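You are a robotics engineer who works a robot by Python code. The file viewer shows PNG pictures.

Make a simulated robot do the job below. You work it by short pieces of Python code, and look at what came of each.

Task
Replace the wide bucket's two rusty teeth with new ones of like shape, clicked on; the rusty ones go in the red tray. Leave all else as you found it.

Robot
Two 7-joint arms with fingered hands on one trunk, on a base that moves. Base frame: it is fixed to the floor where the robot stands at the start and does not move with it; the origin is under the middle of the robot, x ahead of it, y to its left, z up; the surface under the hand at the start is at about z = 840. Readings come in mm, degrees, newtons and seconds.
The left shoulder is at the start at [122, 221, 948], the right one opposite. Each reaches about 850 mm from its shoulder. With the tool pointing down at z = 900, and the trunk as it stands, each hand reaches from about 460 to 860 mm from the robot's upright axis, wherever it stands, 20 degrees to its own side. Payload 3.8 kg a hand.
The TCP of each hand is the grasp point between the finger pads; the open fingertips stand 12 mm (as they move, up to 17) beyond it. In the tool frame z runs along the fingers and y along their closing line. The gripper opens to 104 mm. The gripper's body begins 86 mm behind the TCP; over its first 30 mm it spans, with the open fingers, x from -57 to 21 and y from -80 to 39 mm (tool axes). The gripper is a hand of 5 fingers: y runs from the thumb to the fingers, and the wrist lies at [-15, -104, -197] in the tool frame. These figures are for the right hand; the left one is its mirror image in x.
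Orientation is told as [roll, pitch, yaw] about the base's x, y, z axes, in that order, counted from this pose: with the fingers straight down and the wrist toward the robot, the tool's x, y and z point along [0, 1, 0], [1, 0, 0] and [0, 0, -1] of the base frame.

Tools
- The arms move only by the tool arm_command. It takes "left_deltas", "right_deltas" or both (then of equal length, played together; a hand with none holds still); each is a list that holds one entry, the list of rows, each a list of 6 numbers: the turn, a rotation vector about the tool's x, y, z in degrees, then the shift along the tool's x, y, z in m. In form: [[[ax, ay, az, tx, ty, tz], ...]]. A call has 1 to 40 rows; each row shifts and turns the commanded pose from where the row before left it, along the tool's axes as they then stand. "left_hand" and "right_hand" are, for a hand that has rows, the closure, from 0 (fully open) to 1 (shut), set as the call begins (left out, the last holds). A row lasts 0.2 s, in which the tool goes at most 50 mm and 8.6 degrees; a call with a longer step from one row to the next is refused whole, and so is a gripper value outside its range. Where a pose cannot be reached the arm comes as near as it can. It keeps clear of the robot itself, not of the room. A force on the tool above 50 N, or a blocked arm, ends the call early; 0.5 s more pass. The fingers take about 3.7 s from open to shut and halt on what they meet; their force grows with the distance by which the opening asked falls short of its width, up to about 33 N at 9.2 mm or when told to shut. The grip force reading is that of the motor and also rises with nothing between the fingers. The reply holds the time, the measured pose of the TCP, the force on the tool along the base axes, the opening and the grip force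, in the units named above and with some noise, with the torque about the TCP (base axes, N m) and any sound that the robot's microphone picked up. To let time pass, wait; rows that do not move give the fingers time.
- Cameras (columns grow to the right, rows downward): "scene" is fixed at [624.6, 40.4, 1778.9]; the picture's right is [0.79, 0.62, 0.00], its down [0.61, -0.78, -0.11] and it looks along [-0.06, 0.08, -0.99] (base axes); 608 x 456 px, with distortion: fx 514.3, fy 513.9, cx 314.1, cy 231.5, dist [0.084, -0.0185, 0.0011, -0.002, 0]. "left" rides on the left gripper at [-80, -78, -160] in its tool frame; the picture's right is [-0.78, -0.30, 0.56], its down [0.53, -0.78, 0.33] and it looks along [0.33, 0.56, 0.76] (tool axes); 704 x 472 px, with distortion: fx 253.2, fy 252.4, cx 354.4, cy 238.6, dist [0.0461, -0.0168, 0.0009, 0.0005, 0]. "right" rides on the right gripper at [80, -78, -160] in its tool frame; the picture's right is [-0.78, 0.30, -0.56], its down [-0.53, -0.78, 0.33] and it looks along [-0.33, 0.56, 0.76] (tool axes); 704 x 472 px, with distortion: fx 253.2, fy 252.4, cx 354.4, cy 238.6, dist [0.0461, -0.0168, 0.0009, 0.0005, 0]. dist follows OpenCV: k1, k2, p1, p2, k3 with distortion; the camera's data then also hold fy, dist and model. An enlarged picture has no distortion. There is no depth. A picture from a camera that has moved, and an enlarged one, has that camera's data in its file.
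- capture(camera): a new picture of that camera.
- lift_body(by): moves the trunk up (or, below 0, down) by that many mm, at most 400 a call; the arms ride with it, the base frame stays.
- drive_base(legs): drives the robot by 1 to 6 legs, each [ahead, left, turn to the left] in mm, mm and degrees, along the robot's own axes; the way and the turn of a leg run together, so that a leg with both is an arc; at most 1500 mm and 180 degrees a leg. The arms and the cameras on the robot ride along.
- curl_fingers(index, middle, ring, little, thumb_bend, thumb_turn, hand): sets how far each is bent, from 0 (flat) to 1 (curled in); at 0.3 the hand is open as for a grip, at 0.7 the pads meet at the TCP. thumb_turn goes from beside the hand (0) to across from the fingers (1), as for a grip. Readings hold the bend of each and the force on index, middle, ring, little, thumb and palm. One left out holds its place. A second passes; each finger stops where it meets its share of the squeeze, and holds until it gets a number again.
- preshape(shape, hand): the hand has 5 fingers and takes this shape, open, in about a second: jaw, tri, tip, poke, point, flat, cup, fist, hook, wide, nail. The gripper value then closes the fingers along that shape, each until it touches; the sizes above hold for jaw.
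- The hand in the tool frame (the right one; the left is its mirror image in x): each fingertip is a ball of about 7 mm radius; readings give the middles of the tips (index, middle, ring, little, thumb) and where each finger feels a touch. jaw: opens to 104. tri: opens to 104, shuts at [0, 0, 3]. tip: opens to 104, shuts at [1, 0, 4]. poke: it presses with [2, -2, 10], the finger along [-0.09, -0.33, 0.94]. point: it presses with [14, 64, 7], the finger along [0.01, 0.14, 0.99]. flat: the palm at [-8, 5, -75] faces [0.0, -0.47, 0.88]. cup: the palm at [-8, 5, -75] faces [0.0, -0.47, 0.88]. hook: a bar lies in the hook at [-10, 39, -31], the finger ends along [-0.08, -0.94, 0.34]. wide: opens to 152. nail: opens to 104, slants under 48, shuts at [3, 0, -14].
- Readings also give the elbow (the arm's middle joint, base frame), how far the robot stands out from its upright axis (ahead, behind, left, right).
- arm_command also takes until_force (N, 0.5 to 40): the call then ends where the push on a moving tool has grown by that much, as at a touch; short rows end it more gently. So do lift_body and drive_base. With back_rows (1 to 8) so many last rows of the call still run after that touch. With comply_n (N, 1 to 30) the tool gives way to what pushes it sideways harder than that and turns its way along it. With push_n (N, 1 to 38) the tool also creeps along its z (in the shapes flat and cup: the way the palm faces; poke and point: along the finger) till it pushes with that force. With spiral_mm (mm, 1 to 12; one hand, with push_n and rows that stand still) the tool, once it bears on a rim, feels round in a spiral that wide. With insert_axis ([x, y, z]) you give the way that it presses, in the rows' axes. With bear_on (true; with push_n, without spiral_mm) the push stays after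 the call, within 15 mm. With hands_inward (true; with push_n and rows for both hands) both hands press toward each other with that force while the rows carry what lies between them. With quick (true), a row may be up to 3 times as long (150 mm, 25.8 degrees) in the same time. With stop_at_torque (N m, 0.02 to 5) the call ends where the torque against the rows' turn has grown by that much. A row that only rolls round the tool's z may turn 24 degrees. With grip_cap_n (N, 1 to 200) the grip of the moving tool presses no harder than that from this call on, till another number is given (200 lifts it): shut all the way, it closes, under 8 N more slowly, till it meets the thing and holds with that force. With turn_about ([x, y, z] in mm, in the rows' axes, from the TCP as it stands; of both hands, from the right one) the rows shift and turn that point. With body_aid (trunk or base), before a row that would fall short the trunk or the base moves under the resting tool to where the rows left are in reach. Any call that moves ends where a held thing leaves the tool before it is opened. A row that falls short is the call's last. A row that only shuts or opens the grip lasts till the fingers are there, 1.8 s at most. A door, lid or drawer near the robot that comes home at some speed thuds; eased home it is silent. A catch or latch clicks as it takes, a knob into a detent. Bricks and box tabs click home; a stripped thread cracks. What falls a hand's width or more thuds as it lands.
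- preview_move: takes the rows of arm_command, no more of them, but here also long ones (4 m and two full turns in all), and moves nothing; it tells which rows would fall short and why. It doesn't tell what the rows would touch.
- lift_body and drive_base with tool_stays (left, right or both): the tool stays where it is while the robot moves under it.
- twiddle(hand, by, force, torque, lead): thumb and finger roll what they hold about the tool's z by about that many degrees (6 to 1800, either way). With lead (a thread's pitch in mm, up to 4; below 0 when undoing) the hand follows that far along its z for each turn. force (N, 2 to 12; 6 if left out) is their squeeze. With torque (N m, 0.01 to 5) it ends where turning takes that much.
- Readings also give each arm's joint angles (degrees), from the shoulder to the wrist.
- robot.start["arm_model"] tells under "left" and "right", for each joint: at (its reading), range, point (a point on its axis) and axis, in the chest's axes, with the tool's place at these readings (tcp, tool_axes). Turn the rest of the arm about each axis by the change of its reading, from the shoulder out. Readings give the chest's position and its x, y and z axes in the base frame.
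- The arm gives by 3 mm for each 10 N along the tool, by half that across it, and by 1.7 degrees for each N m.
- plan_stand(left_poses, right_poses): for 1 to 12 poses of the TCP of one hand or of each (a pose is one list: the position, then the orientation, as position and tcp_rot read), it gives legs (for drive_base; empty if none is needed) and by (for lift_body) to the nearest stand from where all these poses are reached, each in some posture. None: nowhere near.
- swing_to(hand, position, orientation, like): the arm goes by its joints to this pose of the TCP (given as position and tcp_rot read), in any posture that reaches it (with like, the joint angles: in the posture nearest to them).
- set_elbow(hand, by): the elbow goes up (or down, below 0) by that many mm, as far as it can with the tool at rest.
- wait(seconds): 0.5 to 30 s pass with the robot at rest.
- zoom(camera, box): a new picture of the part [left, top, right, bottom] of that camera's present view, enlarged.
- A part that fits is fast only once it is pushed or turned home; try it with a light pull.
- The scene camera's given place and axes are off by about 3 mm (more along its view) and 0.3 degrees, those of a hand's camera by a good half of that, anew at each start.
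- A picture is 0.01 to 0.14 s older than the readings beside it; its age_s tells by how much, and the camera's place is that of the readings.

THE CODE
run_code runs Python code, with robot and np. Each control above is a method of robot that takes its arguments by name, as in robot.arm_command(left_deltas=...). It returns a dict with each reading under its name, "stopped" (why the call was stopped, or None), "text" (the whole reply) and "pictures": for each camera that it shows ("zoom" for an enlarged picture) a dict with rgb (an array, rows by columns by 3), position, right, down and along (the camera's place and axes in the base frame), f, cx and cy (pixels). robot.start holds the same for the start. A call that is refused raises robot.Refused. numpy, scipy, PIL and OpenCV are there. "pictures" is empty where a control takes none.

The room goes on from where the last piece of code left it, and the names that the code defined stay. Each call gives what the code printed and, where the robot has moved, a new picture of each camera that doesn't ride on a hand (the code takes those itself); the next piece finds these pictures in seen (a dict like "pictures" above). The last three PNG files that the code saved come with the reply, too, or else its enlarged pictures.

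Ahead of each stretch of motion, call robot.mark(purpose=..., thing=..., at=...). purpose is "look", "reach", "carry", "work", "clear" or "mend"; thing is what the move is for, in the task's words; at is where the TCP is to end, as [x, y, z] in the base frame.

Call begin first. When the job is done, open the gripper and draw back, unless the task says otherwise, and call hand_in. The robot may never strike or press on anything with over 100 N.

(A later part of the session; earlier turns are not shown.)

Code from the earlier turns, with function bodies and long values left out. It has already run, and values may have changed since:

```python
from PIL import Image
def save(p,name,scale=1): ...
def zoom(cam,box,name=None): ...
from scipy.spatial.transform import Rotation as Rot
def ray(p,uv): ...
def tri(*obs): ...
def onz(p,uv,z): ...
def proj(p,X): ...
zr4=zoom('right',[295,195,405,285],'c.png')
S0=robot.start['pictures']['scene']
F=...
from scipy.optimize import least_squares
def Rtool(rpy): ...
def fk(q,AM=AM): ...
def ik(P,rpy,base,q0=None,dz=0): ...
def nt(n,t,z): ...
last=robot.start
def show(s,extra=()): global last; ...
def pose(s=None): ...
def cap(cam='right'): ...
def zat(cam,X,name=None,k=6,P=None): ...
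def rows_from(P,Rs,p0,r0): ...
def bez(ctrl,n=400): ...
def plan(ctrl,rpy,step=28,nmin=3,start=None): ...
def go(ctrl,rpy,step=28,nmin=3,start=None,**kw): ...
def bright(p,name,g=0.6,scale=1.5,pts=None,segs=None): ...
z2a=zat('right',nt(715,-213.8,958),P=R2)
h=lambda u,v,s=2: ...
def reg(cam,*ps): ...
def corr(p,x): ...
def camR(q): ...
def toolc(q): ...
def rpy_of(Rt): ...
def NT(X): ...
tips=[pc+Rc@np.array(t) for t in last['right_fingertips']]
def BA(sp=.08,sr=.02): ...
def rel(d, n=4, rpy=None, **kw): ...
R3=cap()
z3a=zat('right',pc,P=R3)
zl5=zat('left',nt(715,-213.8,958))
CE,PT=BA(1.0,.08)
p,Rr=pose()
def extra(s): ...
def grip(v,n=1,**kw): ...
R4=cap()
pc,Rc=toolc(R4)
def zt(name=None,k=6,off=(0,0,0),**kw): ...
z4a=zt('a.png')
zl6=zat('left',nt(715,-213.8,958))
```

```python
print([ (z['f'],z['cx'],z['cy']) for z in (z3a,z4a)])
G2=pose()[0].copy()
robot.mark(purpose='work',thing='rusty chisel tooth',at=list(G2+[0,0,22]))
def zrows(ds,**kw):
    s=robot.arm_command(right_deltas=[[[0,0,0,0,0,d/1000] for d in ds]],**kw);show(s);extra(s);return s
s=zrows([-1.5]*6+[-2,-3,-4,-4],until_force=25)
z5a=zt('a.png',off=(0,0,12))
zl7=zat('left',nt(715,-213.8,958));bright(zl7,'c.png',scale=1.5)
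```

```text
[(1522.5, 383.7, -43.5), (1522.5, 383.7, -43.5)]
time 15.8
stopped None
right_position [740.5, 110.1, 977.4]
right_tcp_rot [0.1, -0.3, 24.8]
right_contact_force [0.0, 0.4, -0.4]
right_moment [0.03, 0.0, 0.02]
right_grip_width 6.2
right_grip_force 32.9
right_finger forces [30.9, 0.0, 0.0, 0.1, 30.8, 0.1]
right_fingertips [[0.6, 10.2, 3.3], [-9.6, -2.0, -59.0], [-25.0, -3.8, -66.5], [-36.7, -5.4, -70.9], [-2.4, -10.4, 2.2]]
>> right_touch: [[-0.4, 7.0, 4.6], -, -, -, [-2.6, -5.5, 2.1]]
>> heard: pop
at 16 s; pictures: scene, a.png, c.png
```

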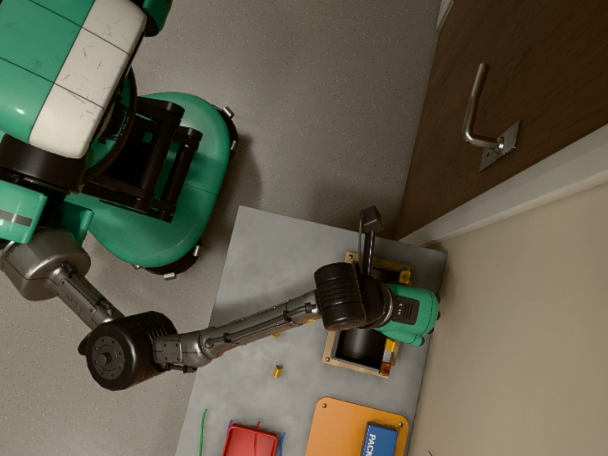

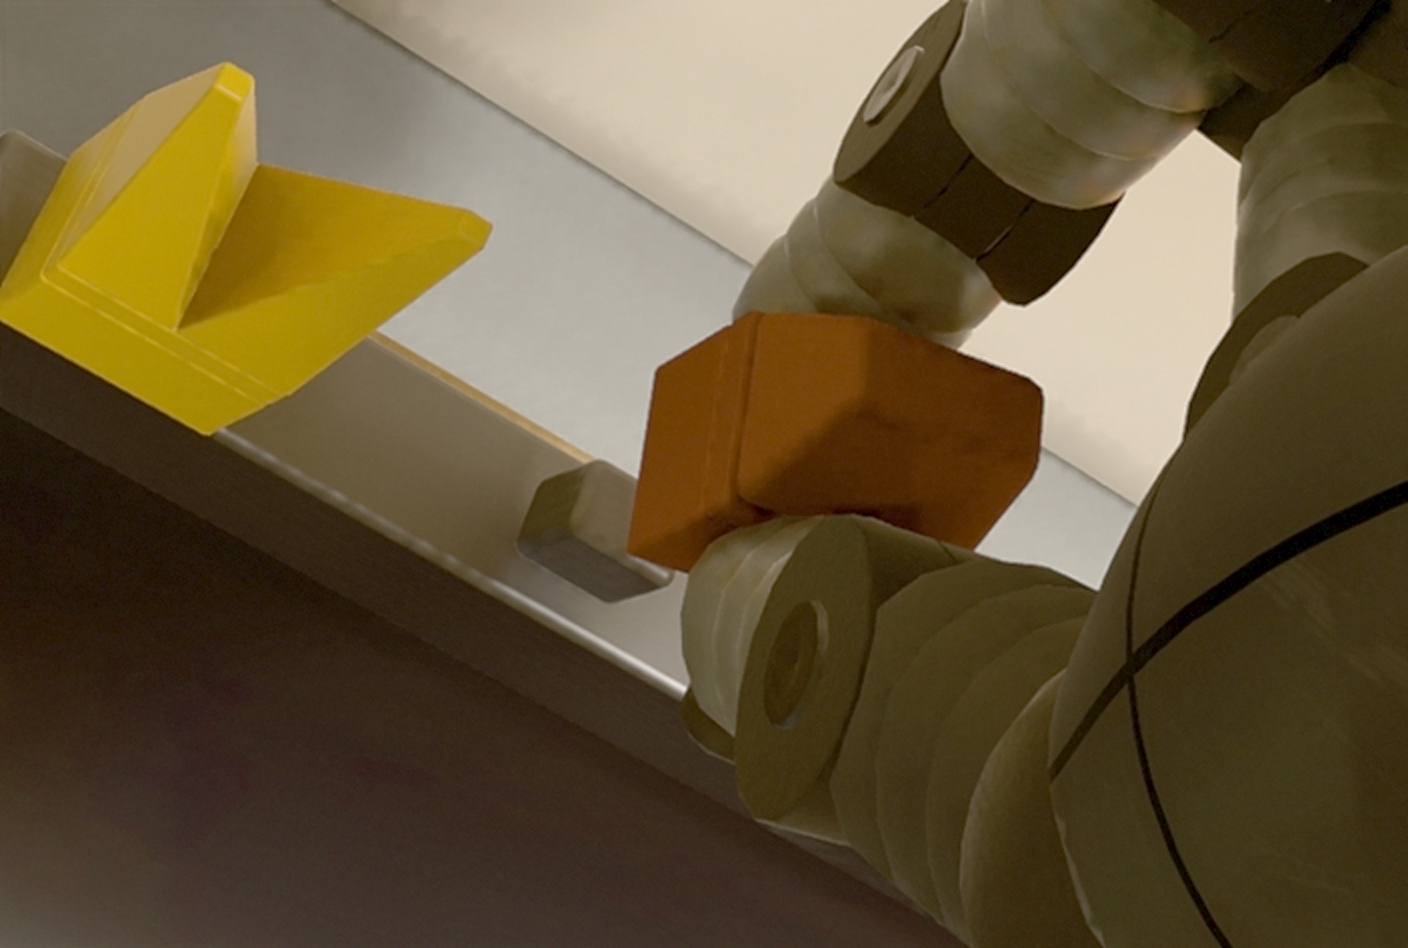

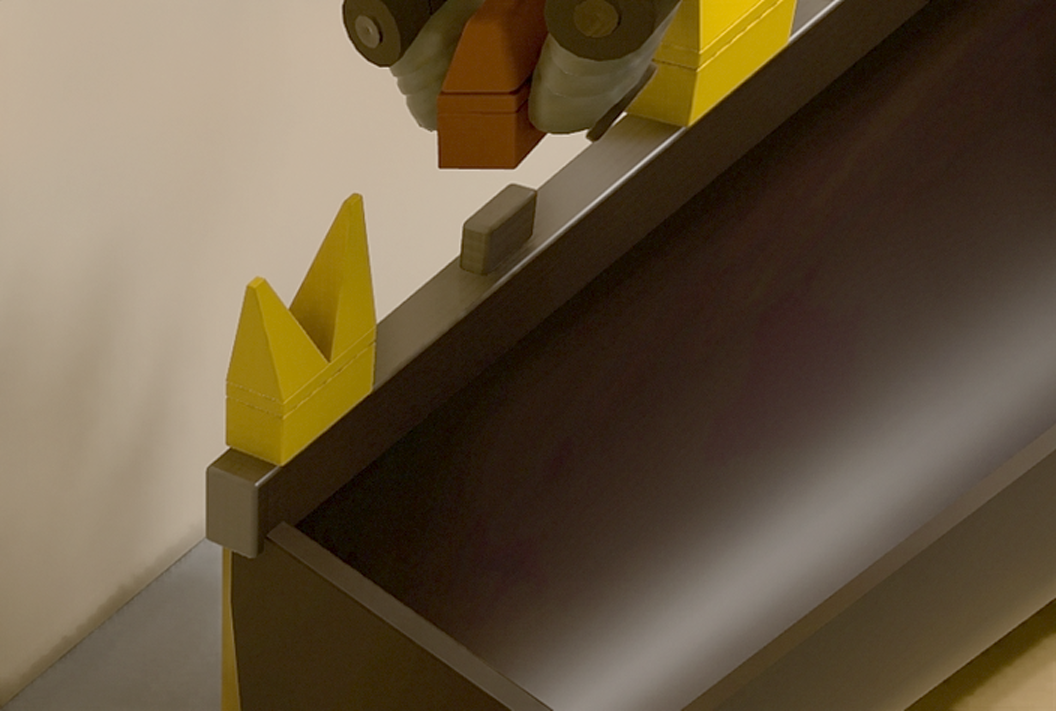

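```python
robot.mark(purpose='carry',thing='rusty chisel tooth',at=list(nt(539,-563,854)))
ctrl=[nt(712,-215,1005),nt(620,-320,1015),nt(542,-555,975),nt(539,-563,888)]
rows,P=plan(ctrl,[0,0,18],step=28);print(len(rows),robot.preview_move(right_deltas=[rows])['text'])
s=go(ctrl,[0,0,18],step=28,grip_cap_n=12,right_hand=1.0);extra(s);print(s['right_elbow'],s['right_joint angles'])
R6=cap();bright(R6,'a.png',g=0.8);print(NT(toolc(R6)[0]),NT(pose()[0]))
z6a=zt('b.png',k=3,off=(0,0,30))
z6b=zat('right',[660,-112,855],P=R6);reg('right',z6b);bright(z6b,'c.png',scale=2,g=0.8)
```

```text
17 every row is in reach
right fingertips at the last pose, as now bent (base frame): [[737.0, -279.0, 886.0], [729.0, -292.0, 948.0], [732.0, -308.0, 956.0], [734.0, -320.0, 960.0], [719.0, -288.0, 888.0]]
time 19.7
stopped None
right_position [726.7, -285.8, 889.7]
right_tcp_rot [0.1, 0.2, 18.0]
right_contact_force [0.0, -0.1, -0.4]
right_moment [0.01, -0.02, -0.02]
right_grip_width 9.4
right_grip_force 11.4
right_finger forces [11.4, 0.0, 0.0, 0.0, 11.4, 0.0]
right_fingertips [[1.2, 9.2, 4.0], [-8.9, -2.7, -58.9], [-25.0, -3.8, -66.5], [-36.7, -5.4, -70.9], [2.4, -12.8, 2.4]]
>> right_touch: [[1.5, 5.3, 3.7], -, -, -, [0.9, -8.4, 3.1]]
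[342.9, -416.5, 959.3] [114.4, 84.0, -67.5, 86.6, 86.1, -76.6, 3.8]
[ 539.07 -564.21  890.24] [ 537.83 -566.14  889.7 ]
at 20 s; pictures: scene, a.png, b.png, c.png
```

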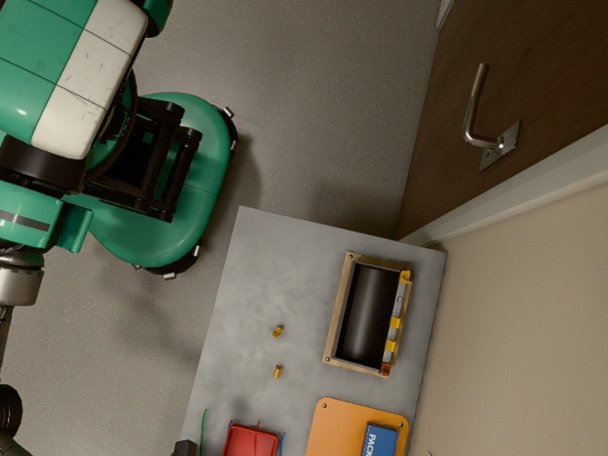

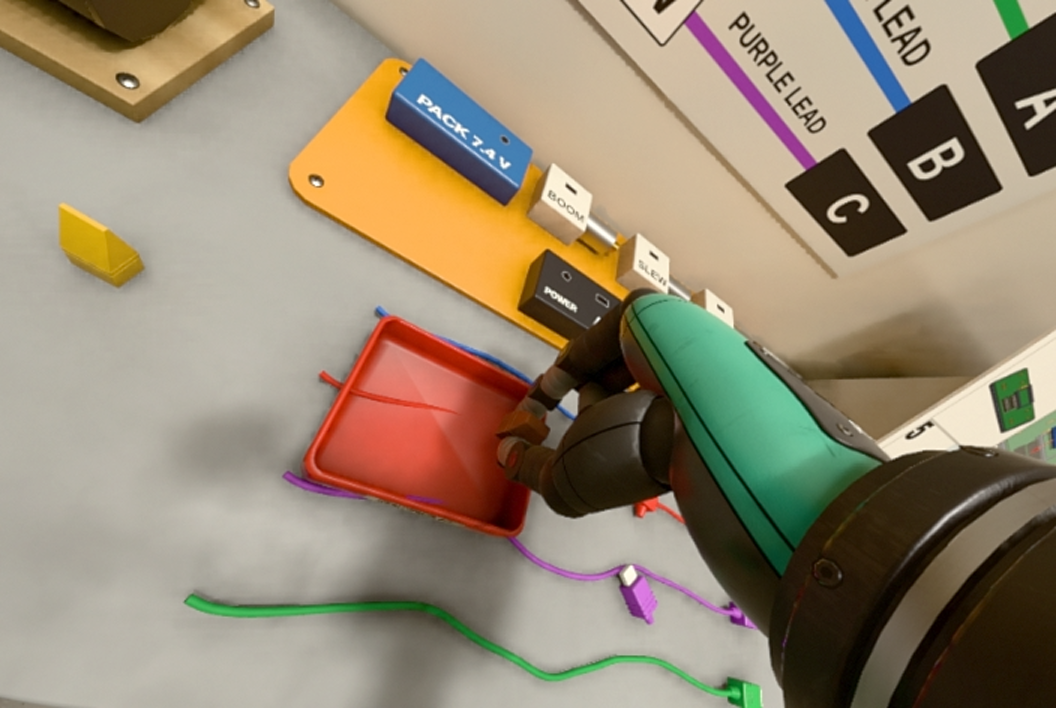

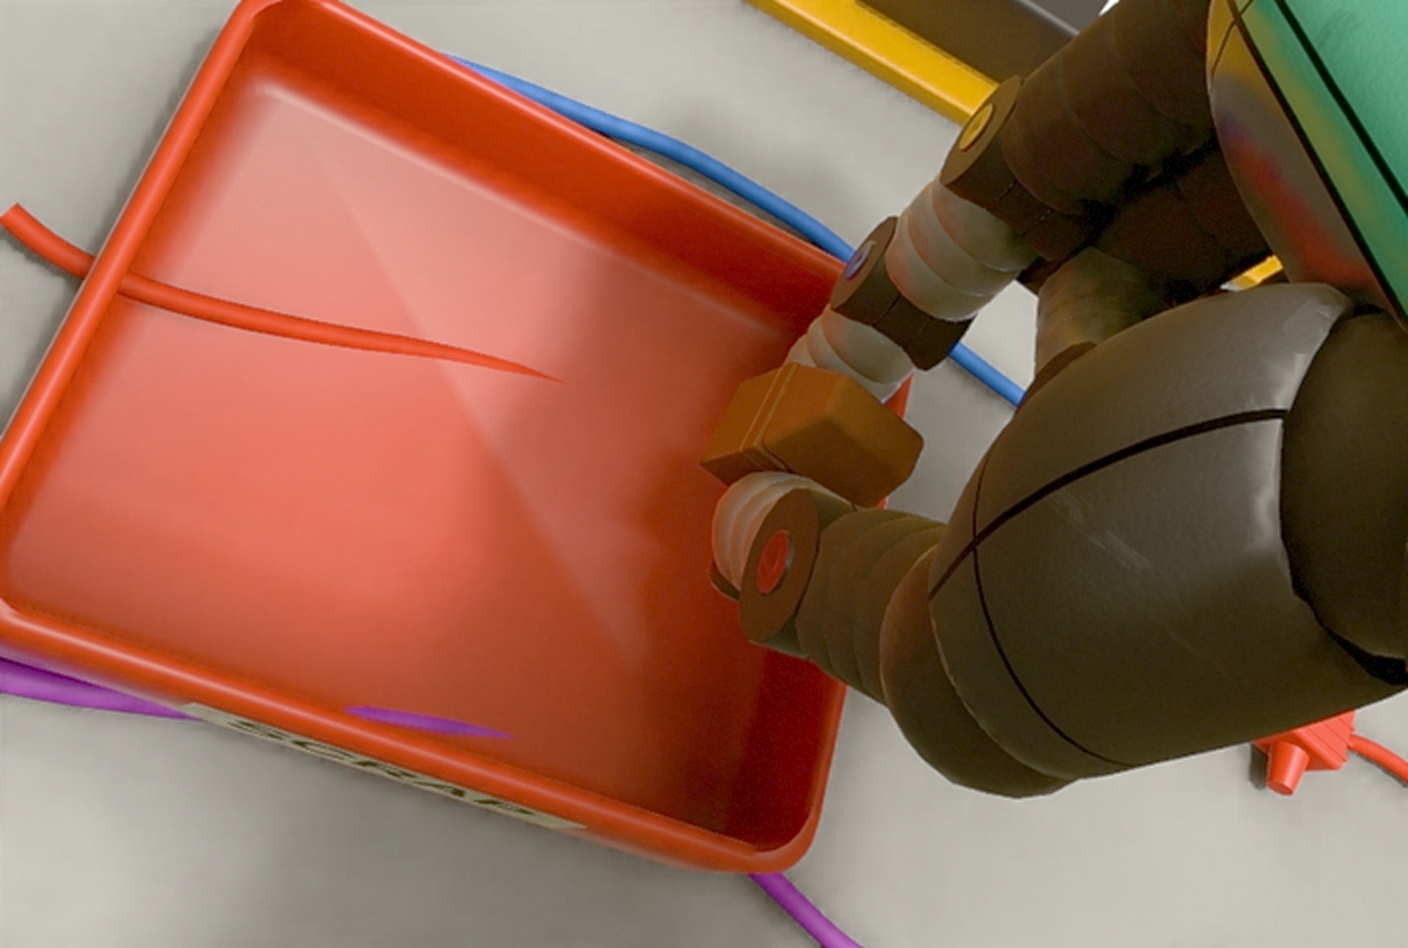

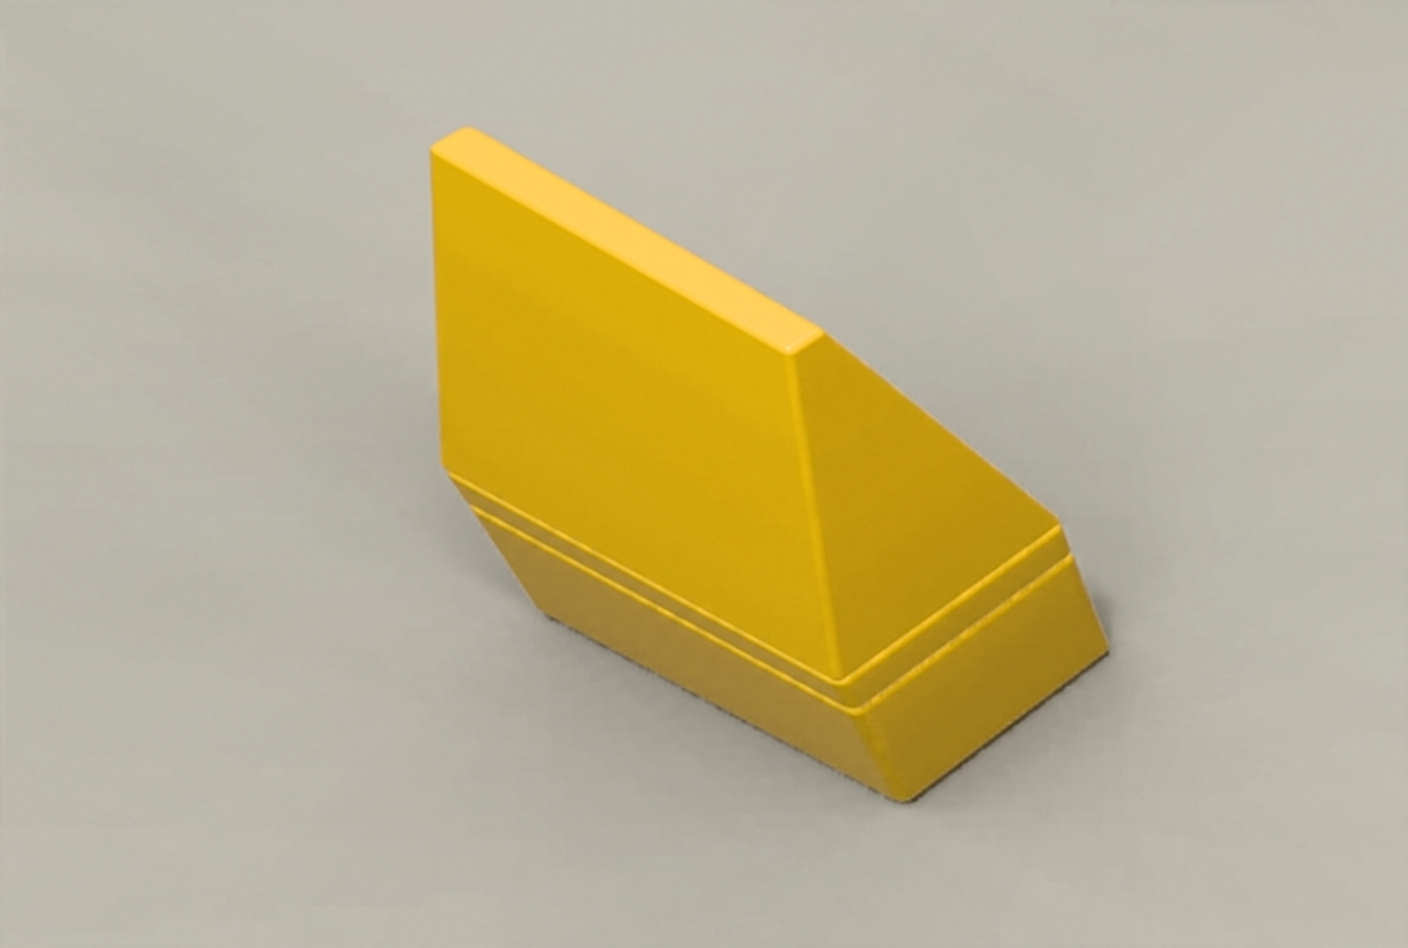

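```python
for uv,uv0 in [((391,319),(222,92)),((308,473),(218,305)),((520,532),(468,342))]:
    X,e=tri((R6,h(*uv,1.5)),(zr4,uv0));print(NT(X),e)
s=zrows([-5]*6+[-3,-2,-1.5,-1.5,-1],until_force=2.5)
print(NT(pose()[0]))
z7a=zt('a.png',k=4)
```

```text
[ 576.3  -486.74  862.92] [0.12, 0.12]
[ 495.21 -485.05  860.65] [0.62, 0.62]
[ 497.41 -595.93  855.29] [0.37, 0.37]
time 22.3
stopped None
right_position [727.5, -283.8, 929.3]
right_tcp_rot [0.0, 0.2, 18.0]
right_contact_force [1.0, 0.4, -0.4]
right_moment [-0.02, -0.02, -0.03]
right_grip_width 9.1
right_grip_force 12.0
right_finger forces [11.0, 0.0, 0.0, 0.0, 11.0, 0.0]
right_fingertips [[1.2, 9.2, 4.0], [-9.1, -1.4, -58.9], [-25.0, -3.8, -66.5], [-36.7, -5.4, -70.9], [0.1, -12.6, 2.8]]
>> right_touch: [[0.8, 4.2, 3.4], -, -, -, [0.0, -7.9, 3.8]]
[ 539.4  -564.66  929.3 ]
at 22 s; pictures: scene, a.png
```

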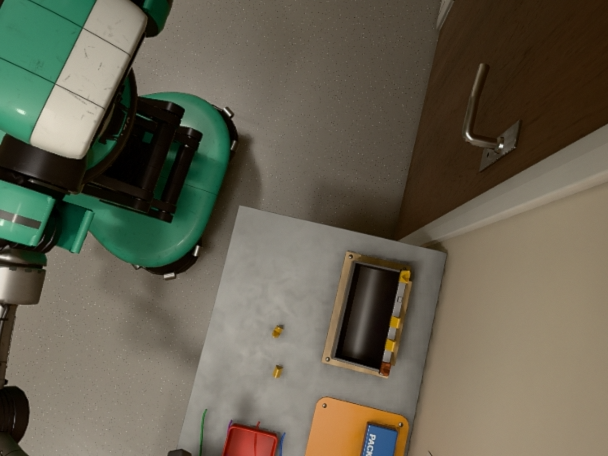

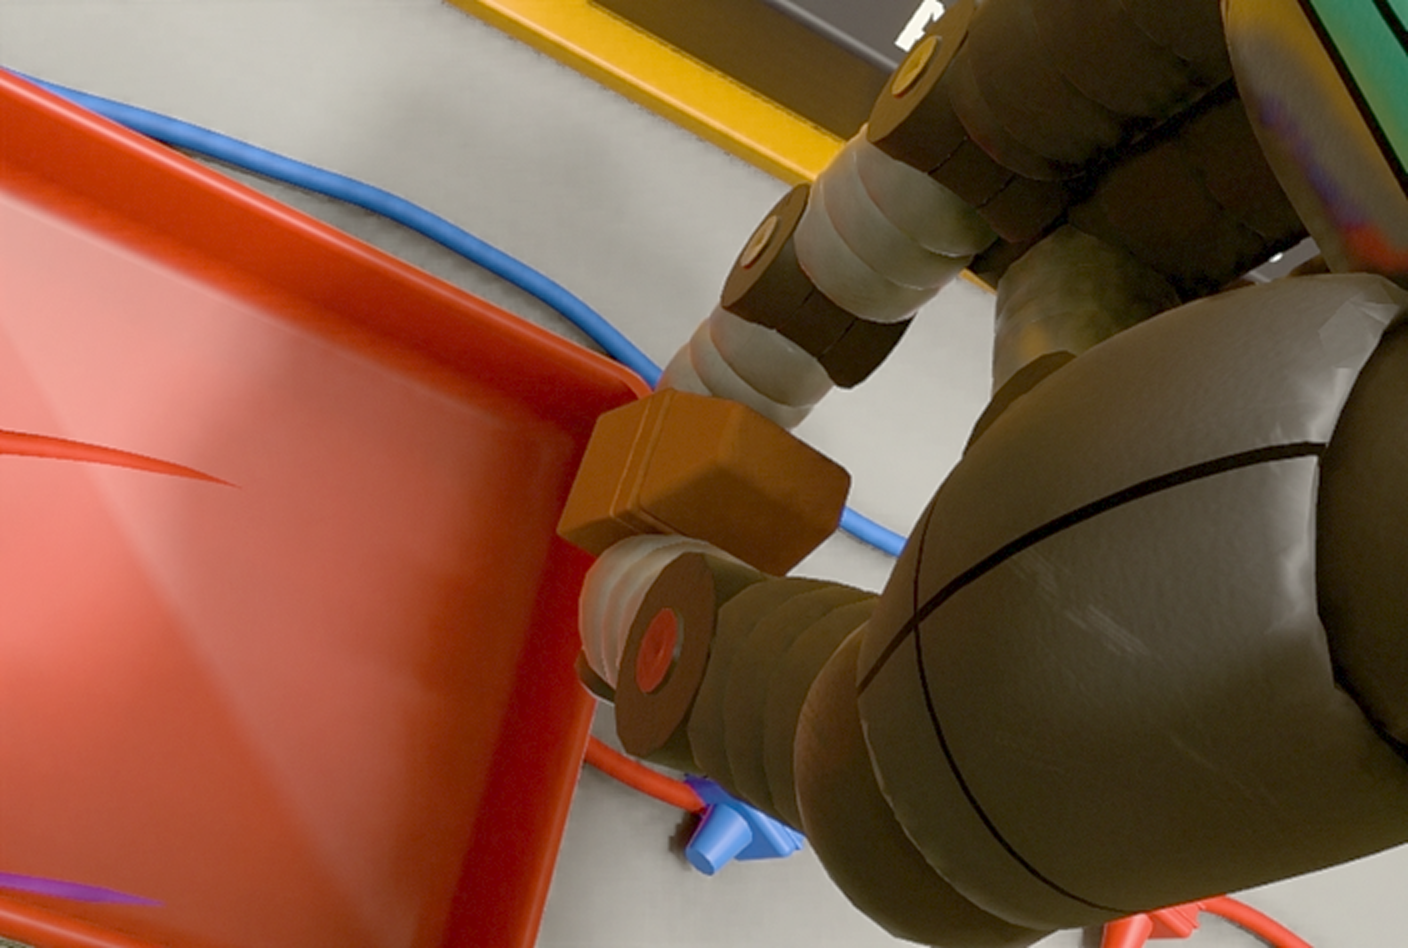

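```python
def down(ds,**kw): return zrows([abs(d) for d in ds],**kw)
def up(ds,**kw): return zrows([-abs(d) for d in ds],**kw)
s=down([8,16,18,12,6])
s=down([4,4,3,3,2,1.5,1.5,1],until_force=2.5)
print(NT(pose()[0]))
z7a=zt('a.png',k=4)
```

```text
time 23.7
stopped None
right_position [728.2, -284.4, 869.2]
right_tcp_rot [0.0, 0.2, 18.0]
right_contact_force [0.5, 0.4, -0.9]
right_moment [0.0, 0.02, 0.02]
right_grip_width 9.2
right_grip_force 11.7
right_finger forces [11.2, 0.0, 0.1, 0.0, 11.3, 0.0]
right_fingertips [[1.2, 9.2, 4.0], [-9.1, -1.4, -58.9], [-25.0, -3.8, -66.5], [-36.7, -5.4, -70.9], [0.8, -13.0, 3.5]]
>> right_touch: [[1.4, 5.0, 3.5], -, -, -, [1.2, -8.0, 3.7]]
time 25.3
stopped stopped in row 6 (right hand): the force on the tool changed by as much as was asked; the commanded pose now lies on the row's line, as far along as the tool got
right_position [727.7, -282.6, 856.0]
right_tcp_rot [0.1, 0.2, 18.0]
right_contact_force [0.3, -0.5, 2.1]
right_moment [0.01, 0.0, -0.03]
right_grip_width 9.2
right_grip_force 12.2
right_finger forces [12.9, 0.0, 0.1, 0.0, 11.8, 0.0]
right_fingertips [[1.2, 9.2, 4.0], [-9.1, -1.4, -58.9], [-25.0, -3.8, -66.5], [-36.7, -5.4, -70.9], [0.8, -13.0, 3.5]]
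>> right_touch: [[1.6, 6.2, 4.8], -, -, -, [0.6, -8.3, 3.0]]
>> stopped in row 6 (right hand): the force on the tool changed by as much as was asked; the commanded pose now lies on the row's line, as far along as the tool got
[ 540.09 -563.66  856.  ]
at 25 s; pictures: scene, a.png
```

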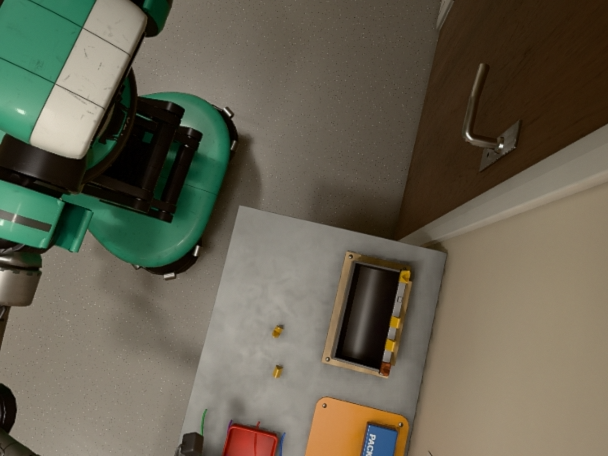

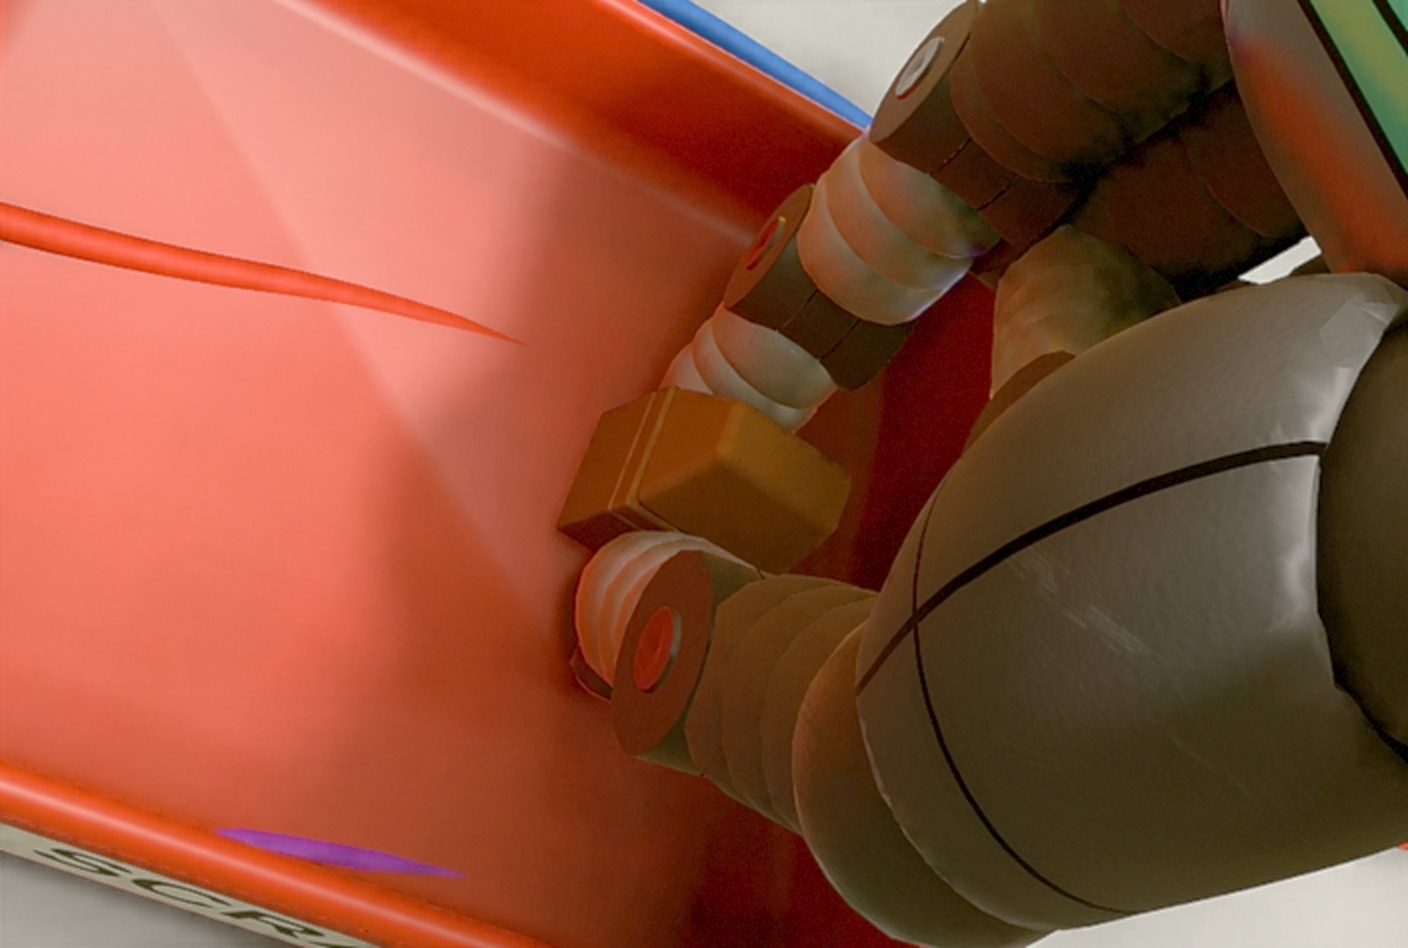

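```python
p0=pose()[0]
robot.mark(purpose='clear',thing='rusty chisel tooth',at=list(p0))
s=grip(0.73)
robot.mark(purpose='reach',thing='new chisel tooth',at=[661,-112.5,853])
B=np.array([661,-112.5,0])
s=go([p0+[0,0,45],p0+[-8,22,68],B+[6,-15,925],B+[0,0,892]],[0,0,17.5],step=24);extra(s)
z8a=zt('a.png',off=(0,0,25),g=0.8);pc,Rc=toolc(z8a);print(pc,rpy_of(Rc))
R8=cap();bright(R8,'b.png',g=0.8)
z8b=zat('right',[618,-59,855],P=R8);reg('right',z8b);bright(z8b,'c.png',scale=2,g=0.8)
```

```text
time 26.9
stopped None
right_position [727.8, -282.5, 855.9]
right_tcp_rot [0.1, 0.2, 18.0]
right_contact_force [0.3, 0.3, -0.3]
right_moment [-0.01, 0.02, -0.04]
right_grip_width 28.7
right_grip_force 0.1
right_finger forces [0.1, 0.1, 0.0, 0.1, 0.0, 0.0]
right_fingertips [[1.3, 17.5, 3.1], [-8.1, -3.9, -50.3], [-24.5, -6.9, -57.7], [-36.0, -8.1, -63.0], [0.9, -13.8, 0.7]]
>> right_mean force: [-0.3, -0.15, 1.11]
time 29.4
stopped None
right_position [659.9, -112.6, 891.0]
right_tcp_rot [-0.1, 0.1, 18.0]
right_contact_force [0.2, 0.2, -0.1]
right_moment [-0.02, 0.0, -0.01]
right_grip_width 28.0
right_grip_force 0.0
right_finger forces [0.0, 0.0, 0.0, 0.1, 0.1, 0.0]
right_fingertips [[0.3, 20.6, 4.1], [-7.7, -3.5, -48.1], [-25.7, -6.4, -56.3], [-36.6, -8.4, -61.1], [0.1, -23.8, 2.5]]
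[ 658.67 -112.04  890.96] [-0.28  0.1  17.98]
at 29 s; pictures: scene, a.png, b.png, c.png
```

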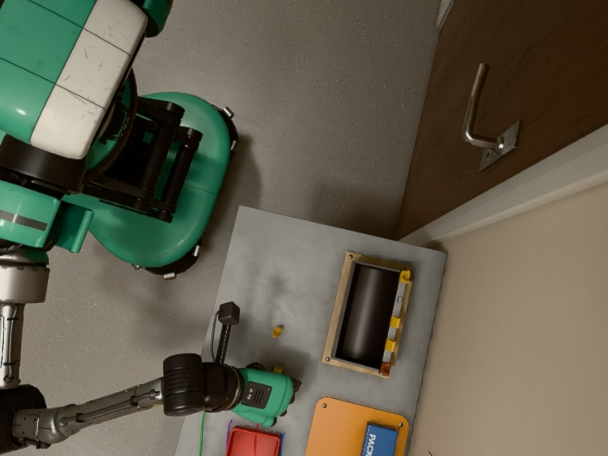

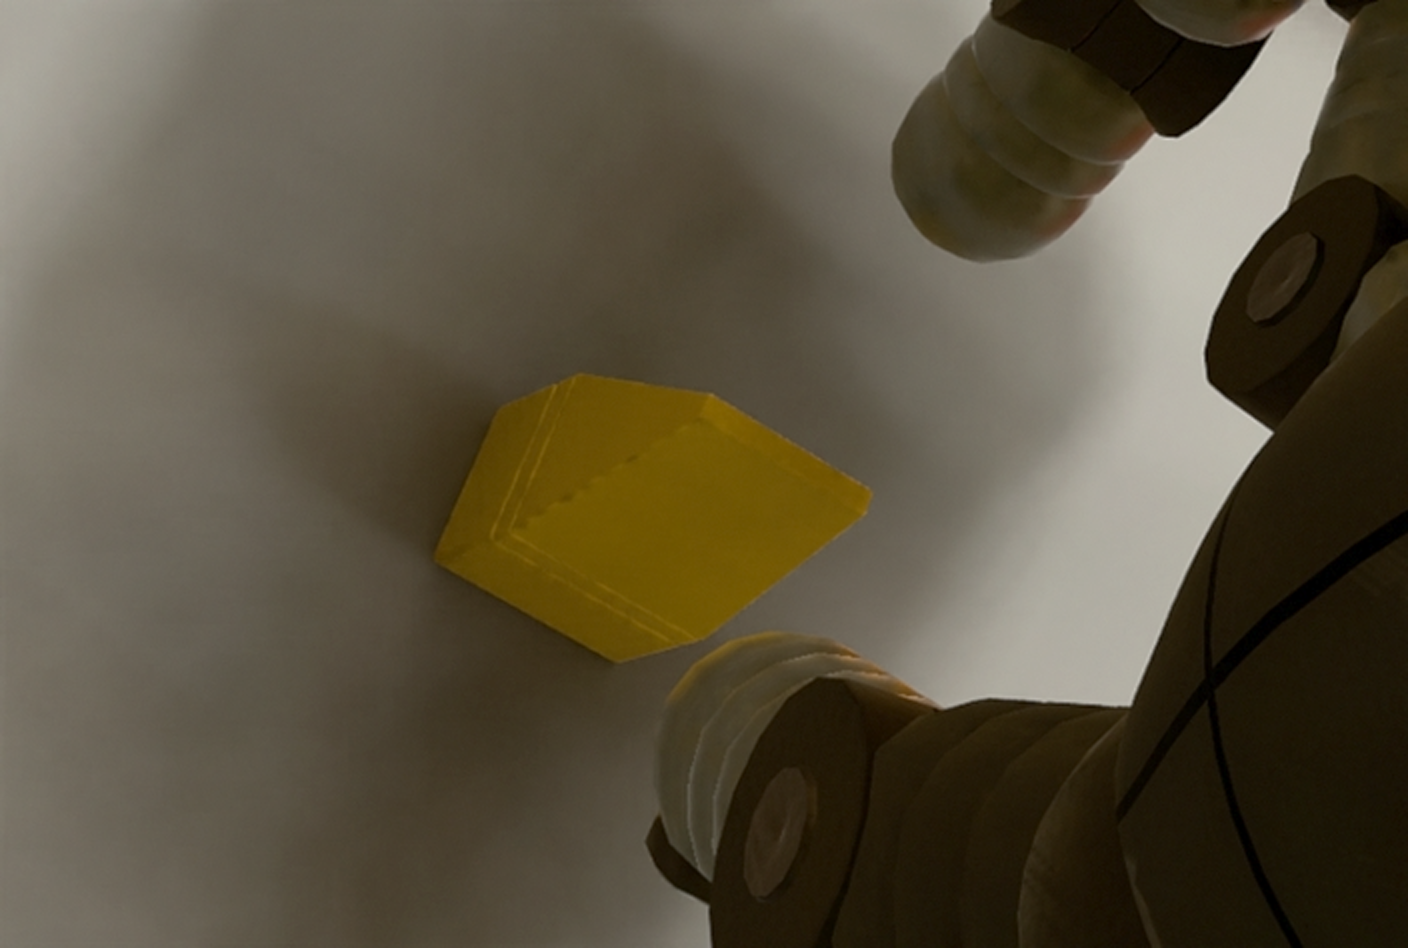

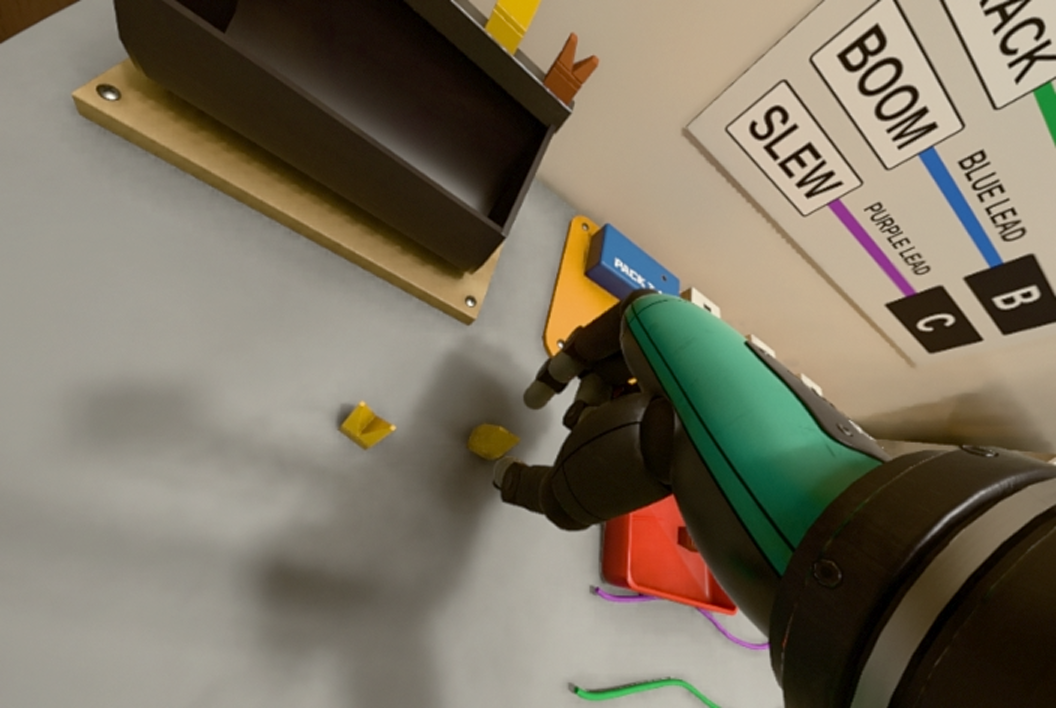

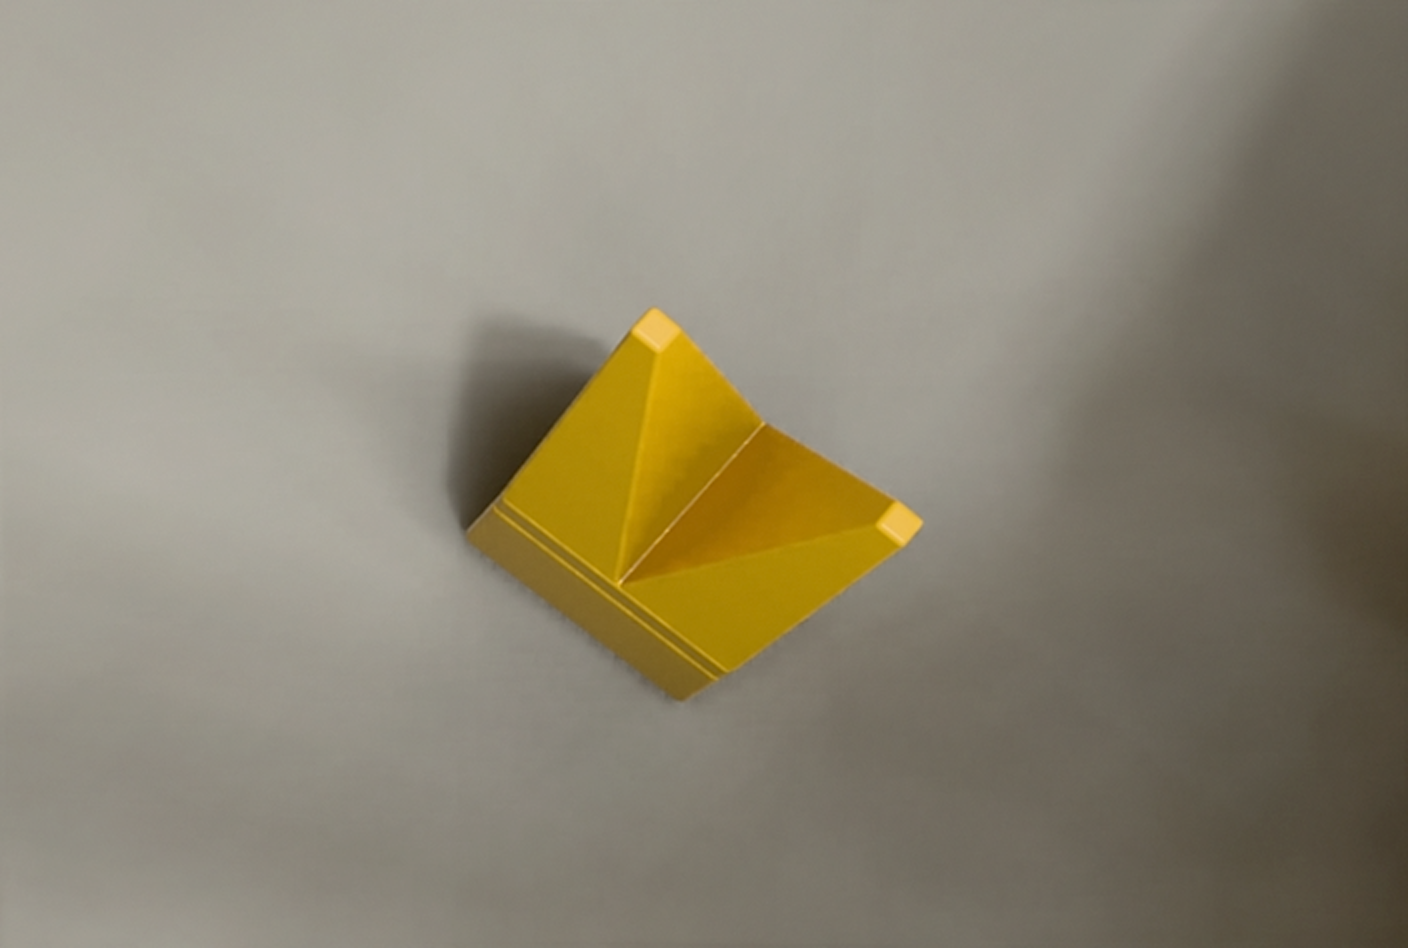

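```python
def model(dm):
    w,d,hg,hs,H,rw,rd=dm[:7];M={}
    for sx,a_ in ((1,'l'),(-1,'r')):
        for sy,b_ in ((-1,'f'),(1,'b')):
            # tooth frame: x ahead (thickness), y left (width), z up
            M['b'+b_+a_]=[sy*d/2,sx*w/2,0];M['g'+b_+a_]=[sy*d/2,sx*w/2,hg];M['s'+b_+a_]=[sy*d/2,sx*w/2,hs];M['r'+b_+a_]=[sy*rd/2,sx*rw/2,H]
        M['t'+a_]=[0,sx*dm[7]/2,H]
    M['vf']=[-d/2,0,hs];M['vb']=[d/2,0,hs]
    return {k:np.array(v) for k,v in M.items()}
O6=dict(rfl=(430,150),rbl=(470,126),rbr=(824,331),rfr=(790,353),sfl=(443,468),sfr=(840,683),sbr=(1060,523),gfl=(470,507),gfr=(857,713),gbr=(1073,555),bfl=(540,613),bfr=(903,804),bbr=(1110,651))
O8=dict(rbl=(711,393),rfl=(701,418),rbr=(873,491),rfr=(865,515),sbl=(579,373),sfl=(510,534),sfr=(703,639),gbl=(555,383),gfl=(493,540),gfr=(684,645),bbl=(498,408),bfl=(433,560),bfr=(617,663))
OA8=dict(tl=(656,330),tr=(899,523),vf=(619,585),vb=(765,423),sfl=(503,499),sfr=(727,674),gfl=(494,508),gfr=(717,680),bfl=(466,533),bfr=(682,702))
ce=np.array([-0.6,-0.95,1.3,0.1,0,0])
def f(x):
    M=model(x[:8]);res=[]
    for q,O,e,pz in [(z6b,O6,np.r_[x[12:15],0,0,0],x[8:12]),(z8a,O8,np.r_[x[15:18],0,0,0],x[8:12]),(z8b,OA8,np.r_[x[15:18],0,0,0],np.r_[x[18:20],x[10],x[20]])]:
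        Rz=Rot.from_euler('z',pz[3],degrees=True).as_matrix();qq=corr(q,ce+e)
        for k,uv in O.items(): res.append(proj(qq,pz[:3]+Rz@M[k])[0]-h(*uv))
    return np.r_[np.concatenate(res),x[12:18]/0.8]
s_=least_squares(f,np.r_[17,12,10,12.4,34,13.6,1.8,17,661,-112,840,18,np.zeros(6),618,-59,8]);x=s_.x
print(x,np.sqrt(np.mean(s_.fun**2)));DM=x[:8].copy();MD=model(DM)
def fit(q,O,x0,prior=None,e=None):
    # pose x,y,z,roll,pitch,yaw of a tooth; prior: sigma for each of the six about x0
    qq=corr(q,ce if e is None else e);sg=np.array(prior if prior is not None else [1e3]*6,float)
    def f(x):
        Rz=Rot.from_euler('xyz',x[3:],degrees=True).as_matrix()
        return np.r_[np.concatenate([proj(qq,x[:3]+Rz@MD[k])[0]-h(*uv) for k,uv in O.items()]),(x-x0)/sg]
    s_=least_squares(f,np.array(x0,float));return s_.x,float(np.sqrt(np.mean(s_.fun**2)))
xb,e=fit(z8a,O8,[661,-112,840.5,0,0,18],[9,9,1,.1,.1,9]);print(xb,e,'in tool',Rc.T@(xb[:3]-pc))
print(fit(z8a,O8,[661,-112,840.5,0,0,18]))
# rusty tooth as it was gripped
O4=dict(bfl=(493,545),bbl=(560,372),sbl=(665,330))
O3=dict(bfl=(491,556),bfr=(696,677),bbl=(556,385),gfr=(783,654),gfl=(568,530))
for q,O in ((z3a,O3),(z4a,O4)):
    xx,e=fit(q,O,list(nt(718,-214,945))+[0,0,25],[9,9,.3,.1,.1,.3]);p_,R_=toolc(q);print(NT(xx[:3]),e,R_.T@(xx[:3]-p_))
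zs4=zoom('scene',[195,380,305,456],'a.png')
Image.fromarray(np.hstack([S0['rgb'][380:456,195:305],seen['scene']['rgb'][380:456,195:305]])).resize((1320,456),Image.BICUBIC).save('b.png')
```

```text
[  16.66   12.71    9.8    13.     33.89   13.82    1.79   16.91  661.53 -111.93  840.17   17.98   -0.14    0.47   -0.32    0.14   -0.47    0.32  618.62
  -58.75    7.23] 0.6839383801707322
[ 660.79 -112.04  840.58   -0.04   -0.02   18.17] 0.5409748495252831 in tool [-0.41  2.1  50.38]
(array([ 660.58, -111.95,  841.13,   -0.28,   -0.18,   18.12]), 0.4924107465714071)
[ 718.6  -213.5   945.01] 0.40567973553408787 [-0.13  0.15 10.7 ]
[ 718.33 -213.11  944.96] 0.530927395524745 [-0.12  0.99 10.85]
at 29 s; pictures: a.png, b.png
```

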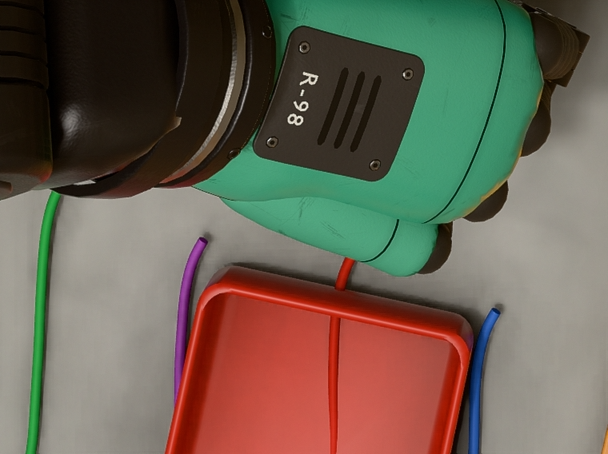

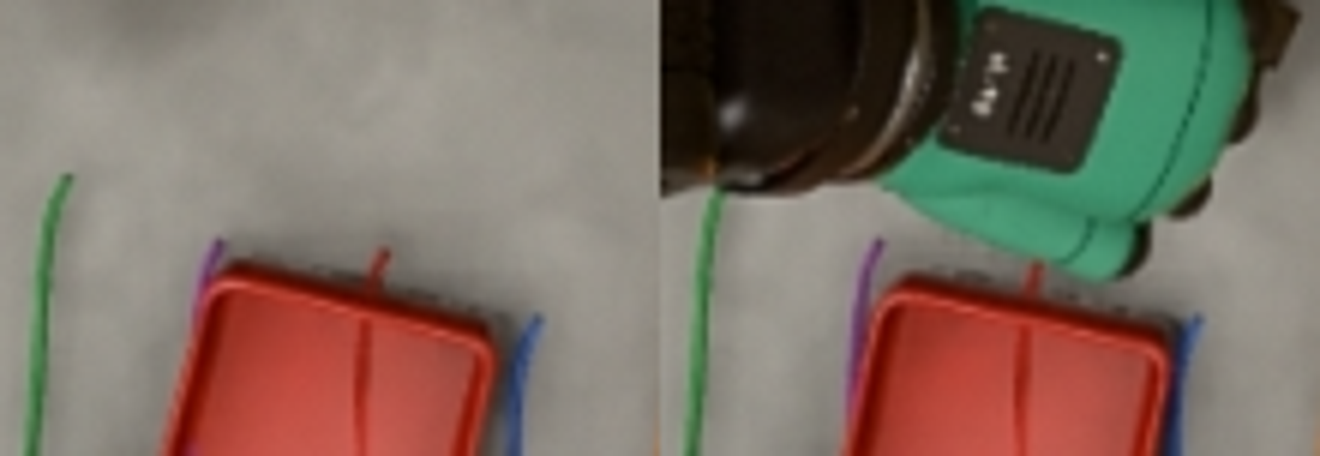

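```python
def tmove(d,rv=(0,0,0),n=5,**kw):
    u=np.arange(0,n+1)/n;u=np.diff(3*u*u-2*u**3)
    rows=[[float(v) for v in np.r_[np.array(rv)*w,np.array(d)*w/1000]] for w in u]
    s=robot.arm_command(right_deltas=[rows],**kw);show(s);extra(s);return s
s=tmove((-0.6,1.9,37.1),n=6,until_force=3)
z9a=zt('a.png',g=0.7);pc,Rc=toolc(z9a);print(pc,rpy_of(Rc))
```

```text
time 31.4
stopped None
right_position [662.6, -113.7, 853.7]
right_tcp_rot [-0.1, 0.1, 18.0]
right_contact_force [-0.3, 0.3, -0.3]
right_moment [-0.05, 0.0, 0.02]
right_grip_width 28.0
right_grip_force 0.1
right_finger forces [0.1, 0.0, 0.0, 0.0, 0.0, 0.0]
right_fingertips [[0.3, 20.6, 4.1], [-7.7, -3.5, -48.1], [-25.7, -6.4, -56.3], [-36.6, -8.4, -61.1], [0.1, -23.8, 2.5]]
[ 662.23 -112.56  854.16] [-0.14  0.17 17.96]
at 31 s; pictures: scene, a.png
```

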